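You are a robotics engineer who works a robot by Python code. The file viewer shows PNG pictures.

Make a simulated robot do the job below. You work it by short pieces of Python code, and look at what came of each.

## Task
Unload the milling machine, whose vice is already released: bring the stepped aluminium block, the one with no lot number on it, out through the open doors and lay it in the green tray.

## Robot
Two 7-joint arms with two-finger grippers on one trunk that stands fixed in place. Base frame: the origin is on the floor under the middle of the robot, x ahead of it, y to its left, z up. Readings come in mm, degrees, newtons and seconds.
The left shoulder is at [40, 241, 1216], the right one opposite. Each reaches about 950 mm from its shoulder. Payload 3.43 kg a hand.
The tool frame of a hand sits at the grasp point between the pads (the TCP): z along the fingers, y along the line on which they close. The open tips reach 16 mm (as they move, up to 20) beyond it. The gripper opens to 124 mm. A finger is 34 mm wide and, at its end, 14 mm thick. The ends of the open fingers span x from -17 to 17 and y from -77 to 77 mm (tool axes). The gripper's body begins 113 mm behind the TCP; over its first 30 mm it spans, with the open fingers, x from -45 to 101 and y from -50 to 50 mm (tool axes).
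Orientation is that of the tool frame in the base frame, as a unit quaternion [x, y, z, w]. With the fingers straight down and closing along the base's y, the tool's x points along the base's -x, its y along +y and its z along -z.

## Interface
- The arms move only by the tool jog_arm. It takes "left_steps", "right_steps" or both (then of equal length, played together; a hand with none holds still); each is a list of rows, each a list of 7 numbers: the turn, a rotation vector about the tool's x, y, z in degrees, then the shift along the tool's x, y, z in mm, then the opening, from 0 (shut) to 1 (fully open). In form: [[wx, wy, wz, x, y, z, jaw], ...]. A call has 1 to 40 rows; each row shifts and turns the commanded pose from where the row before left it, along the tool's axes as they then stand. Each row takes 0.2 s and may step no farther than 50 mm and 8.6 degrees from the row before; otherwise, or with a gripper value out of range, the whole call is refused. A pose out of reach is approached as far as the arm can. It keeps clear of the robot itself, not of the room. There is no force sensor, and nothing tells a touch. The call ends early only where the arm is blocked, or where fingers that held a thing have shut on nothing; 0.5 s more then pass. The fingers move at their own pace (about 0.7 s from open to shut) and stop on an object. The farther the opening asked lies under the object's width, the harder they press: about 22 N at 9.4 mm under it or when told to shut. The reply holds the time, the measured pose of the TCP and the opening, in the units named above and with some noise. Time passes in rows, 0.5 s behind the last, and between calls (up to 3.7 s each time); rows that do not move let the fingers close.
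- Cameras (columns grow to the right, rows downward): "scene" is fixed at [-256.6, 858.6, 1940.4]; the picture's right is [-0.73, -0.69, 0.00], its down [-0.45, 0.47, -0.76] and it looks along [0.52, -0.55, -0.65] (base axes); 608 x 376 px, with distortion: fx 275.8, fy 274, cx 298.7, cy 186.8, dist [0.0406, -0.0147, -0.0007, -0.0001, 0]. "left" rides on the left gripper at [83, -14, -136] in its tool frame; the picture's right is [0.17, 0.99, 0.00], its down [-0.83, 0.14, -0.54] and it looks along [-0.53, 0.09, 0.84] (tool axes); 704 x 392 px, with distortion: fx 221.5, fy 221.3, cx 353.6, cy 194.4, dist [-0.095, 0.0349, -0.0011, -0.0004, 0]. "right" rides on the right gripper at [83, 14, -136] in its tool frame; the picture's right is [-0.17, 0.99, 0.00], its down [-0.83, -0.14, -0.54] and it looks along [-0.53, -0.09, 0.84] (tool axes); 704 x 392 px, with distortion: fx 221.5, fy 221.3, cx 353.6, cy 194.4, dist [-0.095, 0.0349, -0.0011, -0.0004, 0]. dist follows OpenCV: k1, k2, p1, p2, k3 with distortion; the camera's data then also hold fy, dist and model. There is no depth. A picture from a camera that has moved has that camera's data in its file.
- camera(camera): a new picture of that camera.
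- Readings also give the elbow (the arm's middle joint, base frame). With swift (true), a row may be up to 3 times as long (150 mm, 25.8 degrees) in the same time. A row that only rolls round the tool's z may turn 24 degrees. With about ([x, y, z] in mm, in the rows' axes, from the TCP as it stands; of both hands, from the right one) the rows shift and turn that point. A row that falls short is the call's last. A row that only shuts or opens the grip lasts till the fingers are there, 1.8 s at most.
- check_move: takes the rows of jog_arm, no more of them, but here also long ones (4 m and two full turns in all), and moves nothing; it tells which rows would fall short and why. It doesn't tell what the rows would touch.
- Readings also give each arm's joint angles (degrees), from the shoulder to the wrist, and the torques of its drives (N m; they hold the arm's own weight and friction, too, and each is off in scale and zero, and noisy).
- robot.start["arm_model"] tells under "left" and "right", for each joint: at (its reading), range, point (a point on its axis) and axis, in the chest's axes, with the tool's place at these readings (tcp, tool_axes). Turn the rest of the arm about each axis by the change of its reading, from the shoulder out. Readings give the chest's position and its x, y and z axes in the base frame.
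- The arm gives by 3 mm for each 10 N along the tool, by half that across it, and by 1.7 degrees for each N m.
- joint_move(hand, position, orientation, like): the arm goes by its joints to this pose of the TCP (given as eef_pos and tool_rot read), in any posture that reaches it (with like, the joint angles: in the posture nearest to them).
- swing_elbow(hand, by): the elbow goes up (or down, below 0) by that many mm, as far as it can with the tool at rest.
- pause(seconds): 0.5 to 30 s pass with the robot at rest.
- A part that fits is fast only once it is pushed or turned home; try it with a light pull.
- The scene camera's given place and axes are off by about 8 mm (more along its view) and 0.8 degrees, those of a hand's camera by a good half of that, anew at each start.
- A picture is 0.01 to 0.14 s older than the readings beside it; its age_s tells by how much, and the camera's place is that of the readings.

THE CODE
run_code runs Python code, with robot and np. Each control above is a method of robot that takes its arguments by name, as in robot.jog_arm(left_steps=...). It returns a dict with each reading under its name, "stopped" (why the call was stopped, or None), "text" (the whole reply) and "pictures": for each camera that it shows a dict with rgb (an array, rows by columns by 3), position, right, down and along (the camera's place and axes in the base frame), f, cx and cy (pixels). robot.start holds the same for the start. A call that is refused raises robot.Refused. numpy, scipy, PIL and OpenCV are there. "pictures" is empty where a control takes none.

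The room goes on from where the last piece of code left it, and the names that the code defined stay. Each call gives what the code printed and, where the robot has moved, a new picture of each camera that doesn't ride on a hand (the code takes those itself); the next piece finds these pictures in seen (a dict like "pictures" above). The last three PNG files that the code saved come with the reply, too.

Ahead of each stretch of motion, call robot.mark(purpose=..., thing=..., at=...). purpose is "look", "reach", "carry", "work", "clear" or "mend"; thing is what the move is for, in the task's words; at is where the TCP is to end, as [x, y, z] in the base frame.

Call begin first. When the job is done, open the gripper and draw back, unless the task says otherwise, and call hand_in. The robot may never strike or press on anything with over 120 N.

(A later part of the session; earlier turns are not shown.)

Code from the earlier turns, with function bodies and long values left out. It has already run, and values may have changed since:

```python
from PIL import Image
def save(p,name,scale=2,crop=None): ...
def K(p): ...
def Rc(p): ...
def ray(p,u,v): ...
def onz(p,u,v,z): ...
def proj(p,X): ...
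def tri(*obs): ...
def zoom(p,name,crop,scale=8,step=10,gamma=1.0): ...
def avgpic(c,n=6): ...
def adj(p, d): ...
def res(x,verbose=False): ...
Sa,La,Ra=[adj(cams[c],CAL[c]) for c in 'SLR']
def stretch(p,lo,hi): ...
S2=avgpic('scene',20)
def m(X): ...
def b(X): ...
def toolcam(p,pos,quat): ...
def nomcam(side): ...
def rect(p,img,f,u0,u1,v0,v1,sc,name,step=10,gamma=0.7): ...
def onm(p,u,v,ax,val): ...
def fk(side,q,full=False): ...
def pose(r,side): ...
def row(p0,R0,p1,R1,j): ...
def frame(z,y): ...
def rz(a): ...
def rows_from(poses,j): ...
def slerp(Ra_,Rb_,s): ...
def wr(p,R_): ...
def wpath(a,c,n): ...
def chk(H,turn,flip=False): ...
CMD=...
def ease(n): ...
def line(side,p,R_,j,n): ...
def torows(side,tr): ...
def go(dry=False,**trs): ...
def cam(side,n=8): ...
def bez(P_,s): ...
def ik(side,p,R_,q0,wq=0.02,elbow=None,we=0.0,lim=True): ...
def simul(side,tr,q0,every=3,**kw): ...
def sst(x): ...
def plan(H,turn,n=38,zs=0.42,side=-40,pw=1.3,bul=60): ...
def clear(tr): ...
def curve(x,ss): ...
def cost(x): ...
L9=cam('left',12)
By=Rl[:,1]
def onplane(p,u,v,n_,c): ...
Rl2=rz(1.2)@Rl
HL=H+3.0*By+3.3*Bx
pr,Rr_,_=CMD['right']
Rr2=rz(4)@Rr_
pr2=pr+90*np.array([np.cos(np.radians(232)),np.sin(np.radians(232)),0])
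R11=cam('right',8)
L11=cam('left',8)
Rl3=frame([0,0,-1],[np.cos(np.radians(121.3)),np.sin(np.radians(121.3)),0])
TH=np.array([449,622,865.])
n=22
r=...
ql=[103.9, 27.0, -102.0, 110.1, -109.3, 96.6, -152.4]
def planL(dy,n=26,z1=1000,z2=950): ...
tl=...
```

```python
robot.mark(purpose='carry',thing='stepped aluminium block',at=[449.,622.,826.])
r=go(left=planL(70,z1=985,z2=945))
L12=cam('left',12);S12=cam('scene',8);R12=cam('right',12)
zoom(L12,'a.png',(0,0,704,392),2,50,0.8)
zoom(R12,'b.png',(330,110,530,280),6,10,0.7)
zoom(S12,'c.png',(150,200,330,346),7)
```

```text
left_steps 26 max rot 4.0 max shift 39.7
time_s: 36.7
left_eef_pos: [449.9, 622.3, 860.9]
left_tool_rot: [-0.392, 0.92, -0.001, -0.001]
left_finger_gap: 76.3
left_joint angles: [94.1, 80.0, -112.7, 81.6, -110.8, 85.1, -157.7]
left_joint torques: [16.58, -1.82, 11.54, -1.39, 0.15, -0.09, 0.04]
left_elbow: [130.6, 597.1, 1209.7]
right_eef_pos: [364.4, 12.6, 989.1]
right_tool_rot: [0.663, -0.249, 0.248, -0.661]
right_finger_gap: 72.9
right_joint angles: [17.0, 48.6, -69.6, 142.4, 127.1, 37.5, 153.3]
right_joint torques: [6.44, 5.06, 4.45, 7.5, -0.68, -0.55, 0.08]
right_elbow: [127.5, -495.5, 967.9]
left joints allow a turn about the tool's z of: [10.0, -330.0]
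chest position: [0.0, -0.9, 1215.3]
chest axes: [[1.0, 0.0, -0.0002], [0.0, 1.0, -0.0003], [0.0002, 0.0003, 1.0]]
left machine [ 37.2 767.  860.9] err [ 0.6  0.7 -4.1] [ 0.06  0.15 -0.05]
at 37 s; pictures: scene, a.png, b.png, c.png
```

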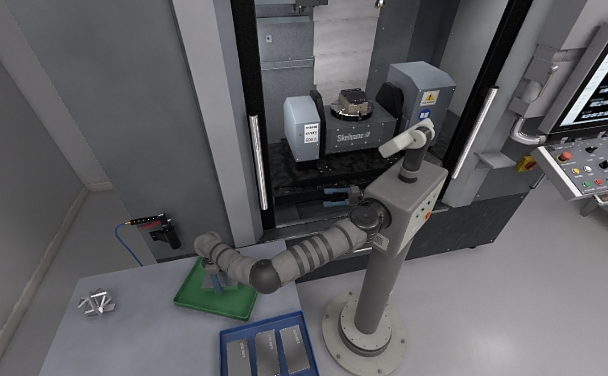

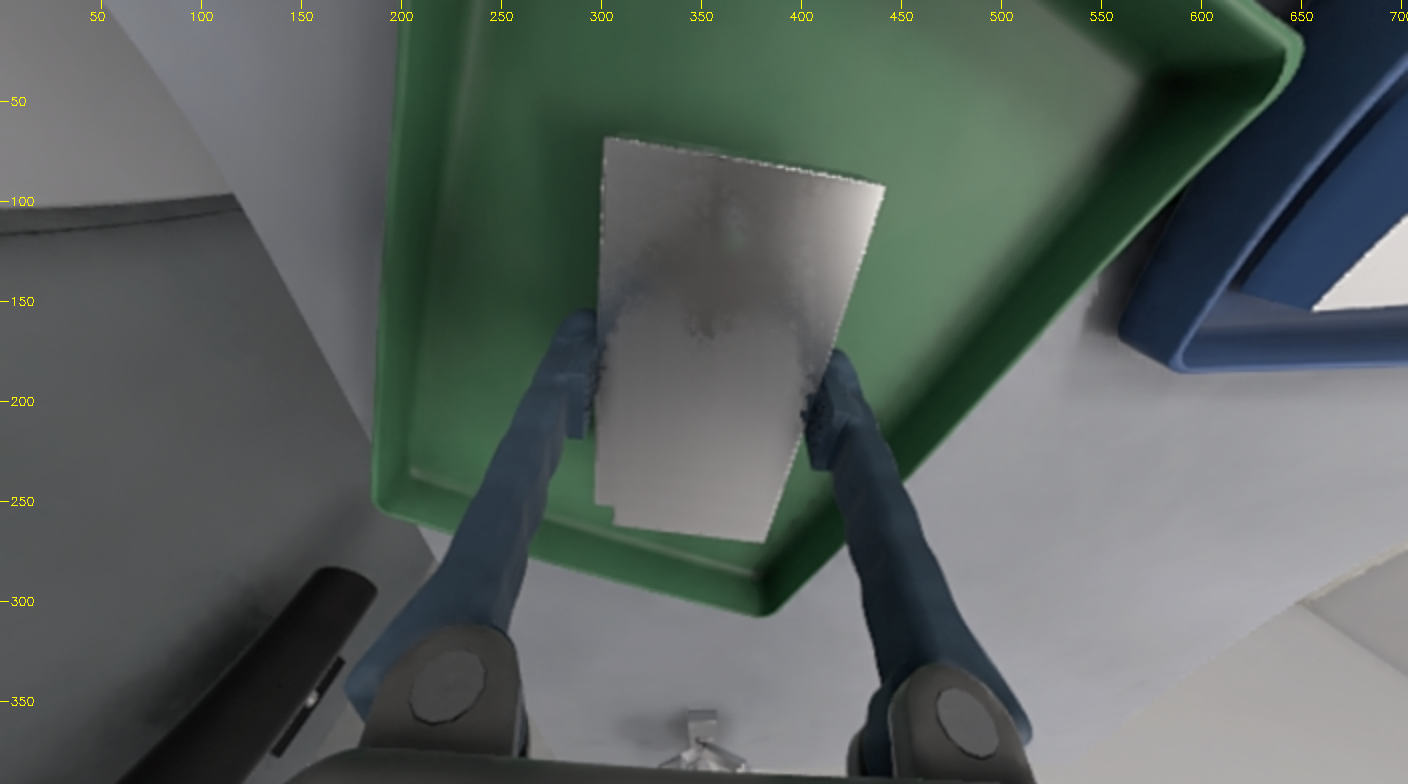

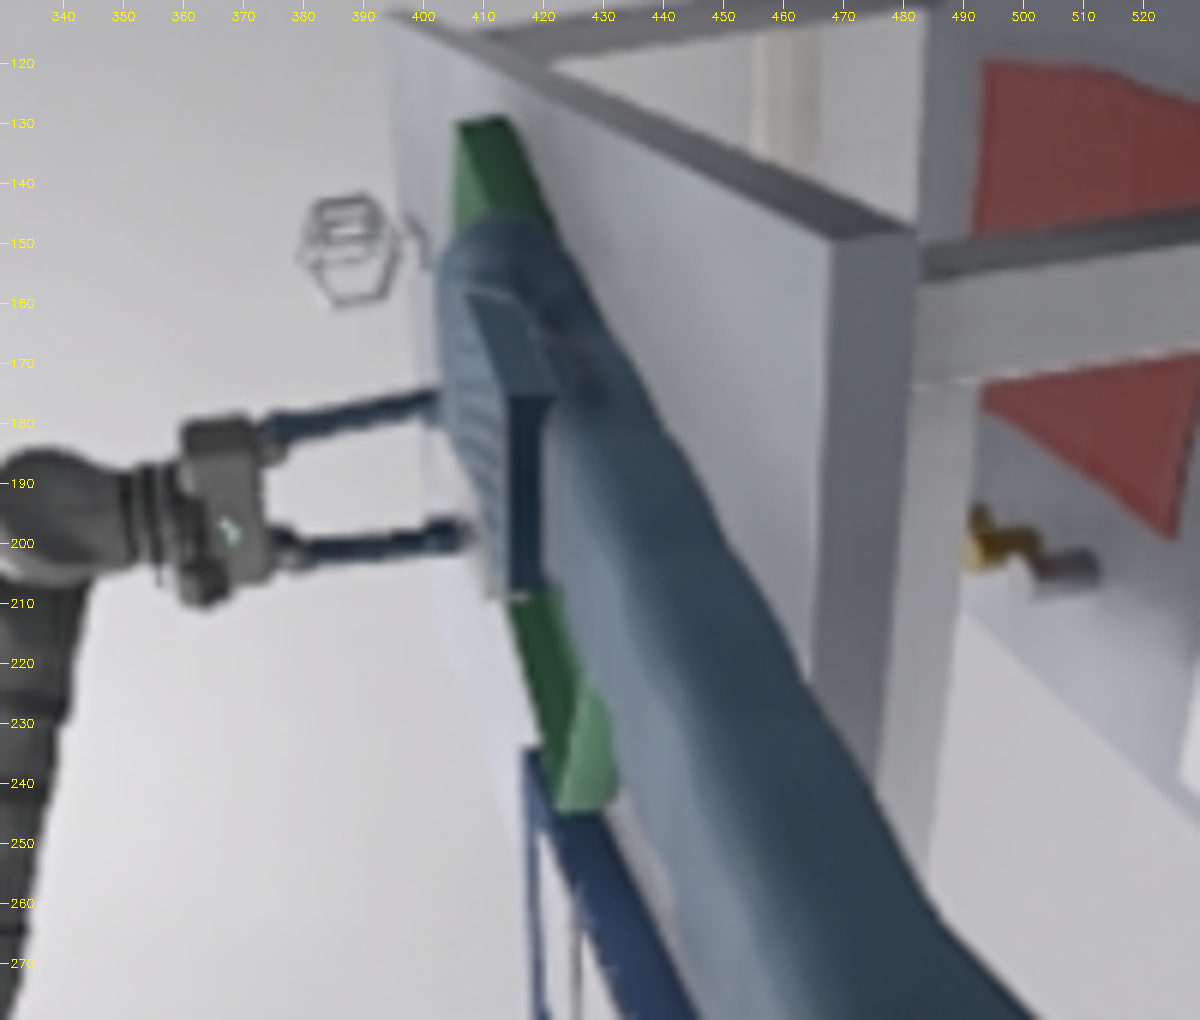

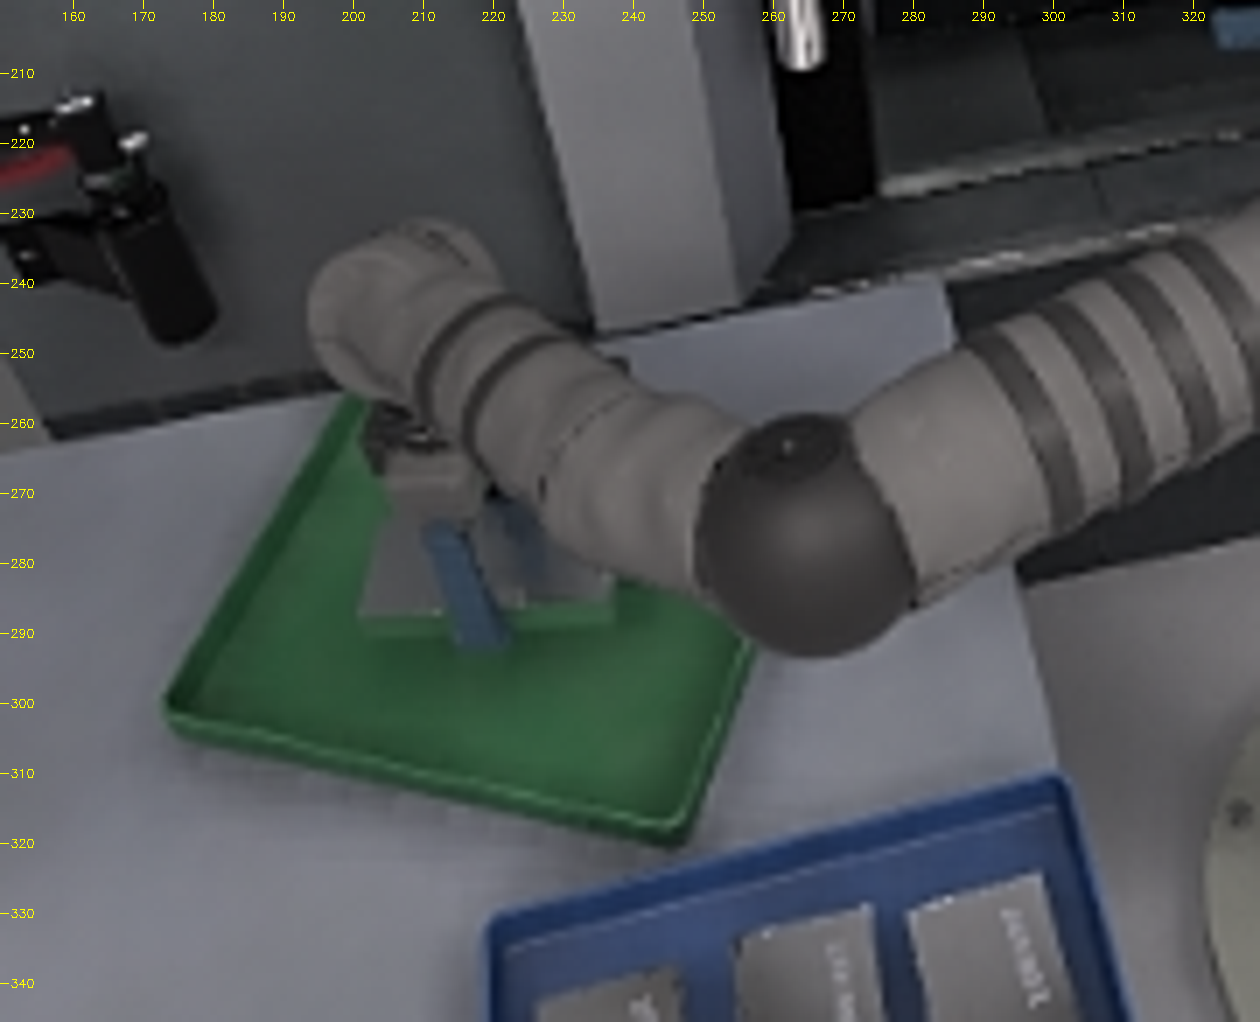

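```python
print('floor D',tri((L12,204,235),(L9,658,128)))
print('floor C',tri((L12,379,288),(La,510,180.5)))
print('rim D',tri((L12,186,254),(L9,661,141.5)))
print('rim C',tri((L12,382,308),(La,516,183.5),(Sa,172.5,301)))
print('rim B',tri((L12,652,22),(La,518,100),(Sa,247,318.5)))
print('blue foot',onz(L12,559,165,800),'blue rim',tri((L12,586,185),(La,537,117),(Sa,218.5,331)))
print([onz(L12,*uv,803).round() for uv in [(204,235),(379,288),(572,37)]])
```

```text
floor D (array([626.1, 598.1, 825.3]), [1.8, 1.8])
floor C (array([528.4, 809.6, 802.9]), [2.2, 2.2])
rim D (array([649.5, 600. , 838.5]), [0.6, 0.6])
rim C (array([524.6, 809.9, 835.2]), [0.1, 0.3, 0.3])
rim B (array([244.7, 641.8, 834.9]), [4.0, 3.2, 1.9])
blue foot [273.482 745.807 800.   ] blue rim (array([281.7, 743.8, 835.8]), [3.2, 4.5, 4.1])
[array([653., 603., 803.]), array([527., 811., 803.]), array([255., 632., 803.])]
at 37 s; pictures: none, as the robot has not moved
```

```python
RT=CMD['left'][1]; TD=np.array([449,622,826.5])
robot.mark(purpose='carry',thing='stepped aluminium block',at=[449.,622.,826.5])
r=go(left=line('left',TD,RT,0.0,9))
L13=cam('left',8)
zoom(L13,'a.png',(0,0,704,392),2,50,0.8)
```

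```text
left_steps 9 max rot 0.0 max shift 6.4
time_s: 38.8
left_eef_pos: [450.0, 623.4, 826.5]
left_tool_rot: [-0.393, 0.92, -0.005, 0.001]
left_finger_gap: 76.3
left_joint angles: [92.0, 78.2, -116.6, 79.4, -106.0, 77.3, -155.8]
left_joint torques: [13.5, -0.68, 8.35, -0.05, 0.42, 0.19, -0.04]
left_elbow: [142.5, 594.6, 1206.1]
right_eef_pos: [364.2, 12.5, 989.2]
right_tool_rot: [0.663, -0.249, 0.248, -0.661]
right_finger_gap: 72.9
right_joint angles: [17.0, 48.6, -69.6, 142.4, 127.1, 37.4, 153.3]
right_joint torques: [6.22, 5.09, 4.32, 7.78, -0.69, -0.55, 0.07]
right_elbow: [127.5, -495.5, 967.9]
left joints allow a turn about the tool's z of: [10.0, -330.0]
chest position: [-0.2, -1.1, 1215.3]
chest axes: [[1.0, 0.0001, 0.0], [-0.0001, 1.0, -0.0001], [0.0, 0.0001, 1.0]]
left machine [ 36.7 768.  826.5] err [0.1 1.7 0. ] [ 0.57  0.12 -0.15]
at 39 s; pictures: scene, a.png
```

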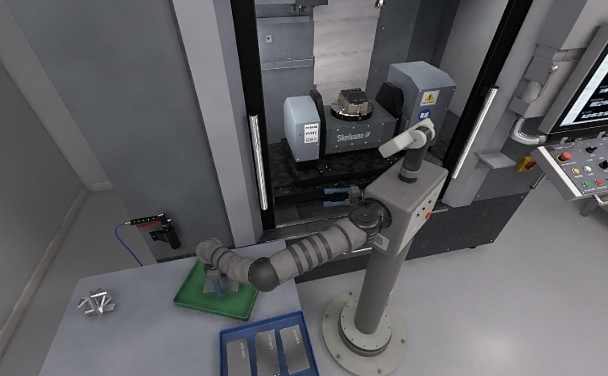

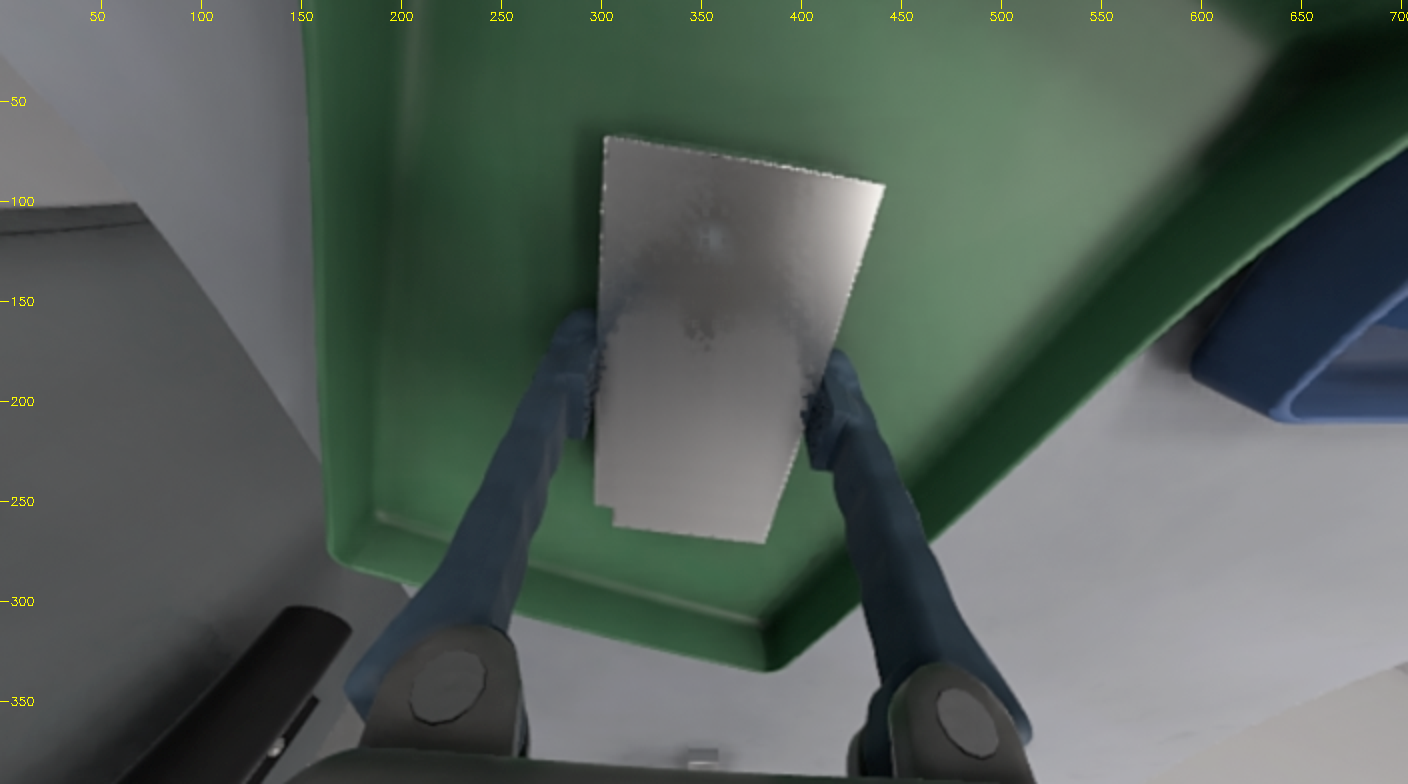

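```python
TU=TD+[0,0,125]
robot.mark(purpose='clear',thing='stepped aluminium block',at=[float(x) for x in TU])
CMD['left']=(TD,RT,0.85)
r=go(left=[(TD,RT,0.85)]+line('left',TU,RT,1.0,9))
L14=cam('left',8);S14=cam('scene',8)
zoom(L14,'a.png',(0,0,704,392),2,50,0.8)
zoom(S14,'b.png',(0,0,608,376),2,50,0.8)
d=np.abs(S14['rgb'].astype(int)-S2['rgb'].astype(int)).max(2); Image.fromarray(np.clip(d*4,0,255).astype(np.uint8)).resize((1216,752)).save('c.png')
```

```text
left_steps 10 max rot 0.0 max shift 20.7
time_s: 41.6
left_eef_pos: [448.8, 621.5, 950.1]
left_tool_rot: [-0.393, 0.92, -0.002, 0.001]
left_finger_gap: 122.3
left_joint angles: [105.3, 82.7, -110.7, 84.8, -119.1, 101.7, -163.6]
left_joint torques: [14.18, -6.24, 9.26, -0.17, 0.03, 0.06, -0.06]
left_elbow: [116.4, 600.2, 1225.9]
right_eef_pos: [364.2, 12.3, 989.2]
right_tool_rot: [0.663, -0.249, 0.248, -0.661]
right_finger_gap: 72.9
right_joint angles: [17.0, 48.6, -69.6, 142.4, 127.1, 37.4, 153.3]
right_joint torques: [6.47, 4.43, 4.79, 8.05, -0.69, -0.5, 0.09]
right_elbow: [127.5, -495.5, 967.9]
left joints allow a turn about the tool's z of: [10.0, -330.0]
chest position: [-0.2, -1.2, 1215.3]
chest axes: [[1.0, 0.0, 0.0], [0.0, 1.0, 0.0], [0.0, 0.0, 1.0]]
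left machine [ 36.7 765.7 950.1] err [ 0.1 -0.5 -1.4] [ 0.26 -0.02 -0.15]
at 42 s; pictures: scene, a.png, b.png, c.png
```

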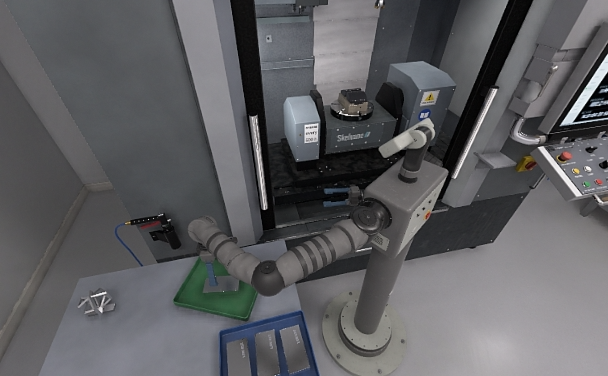

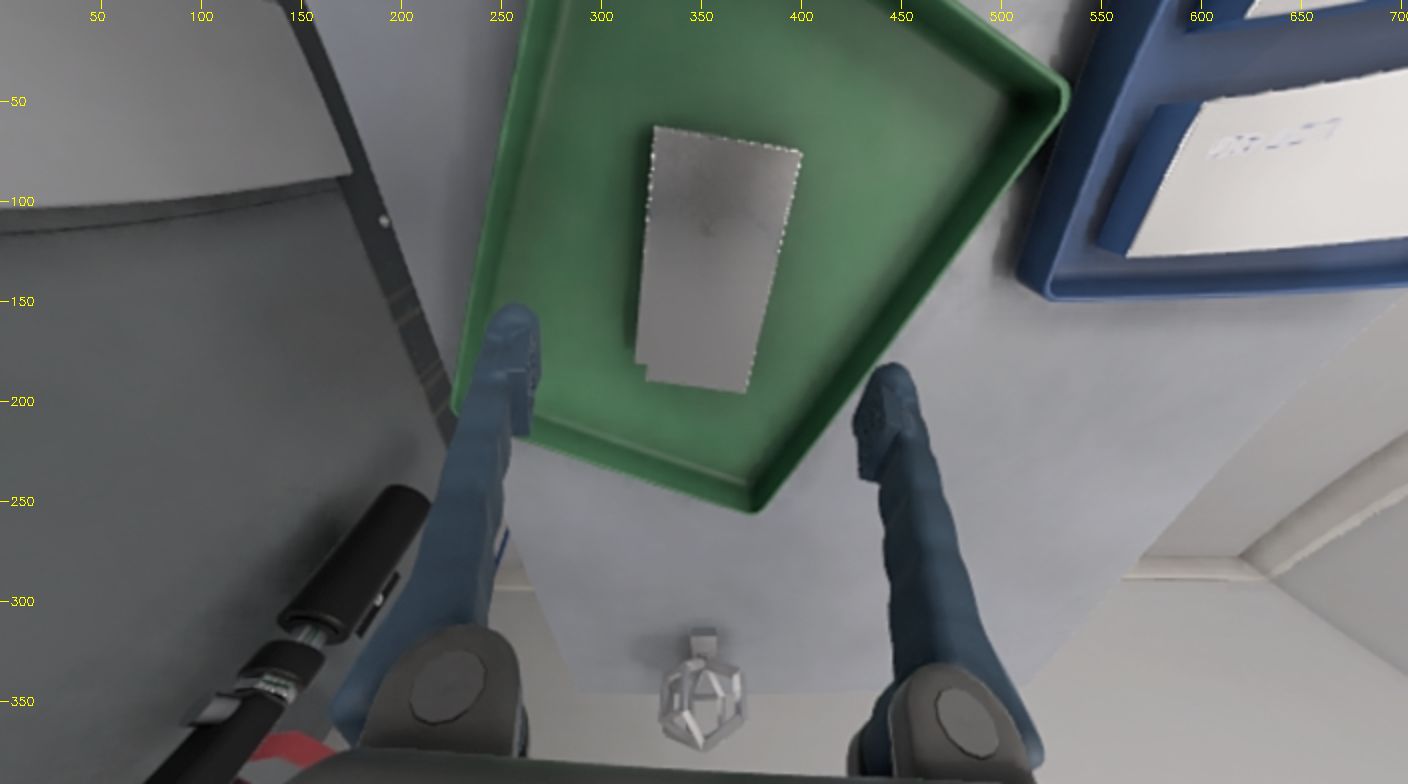

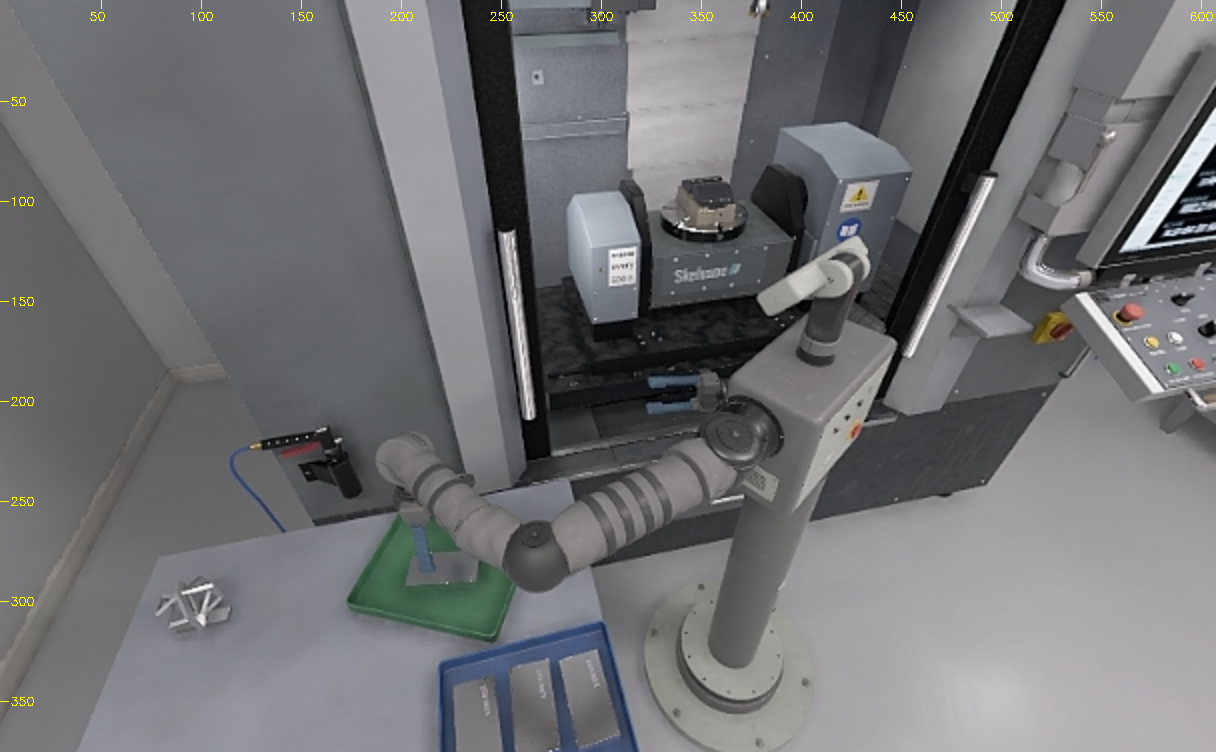

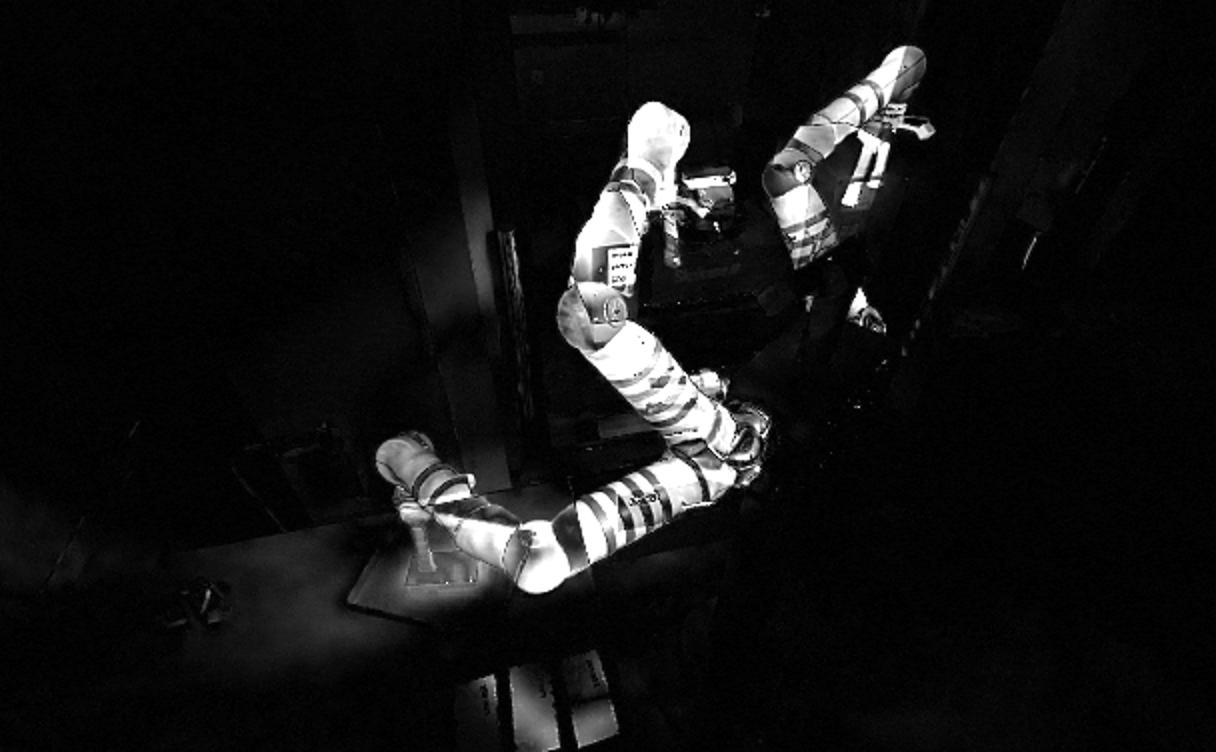

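Request:
hand_in()

```text
Handed in.
```

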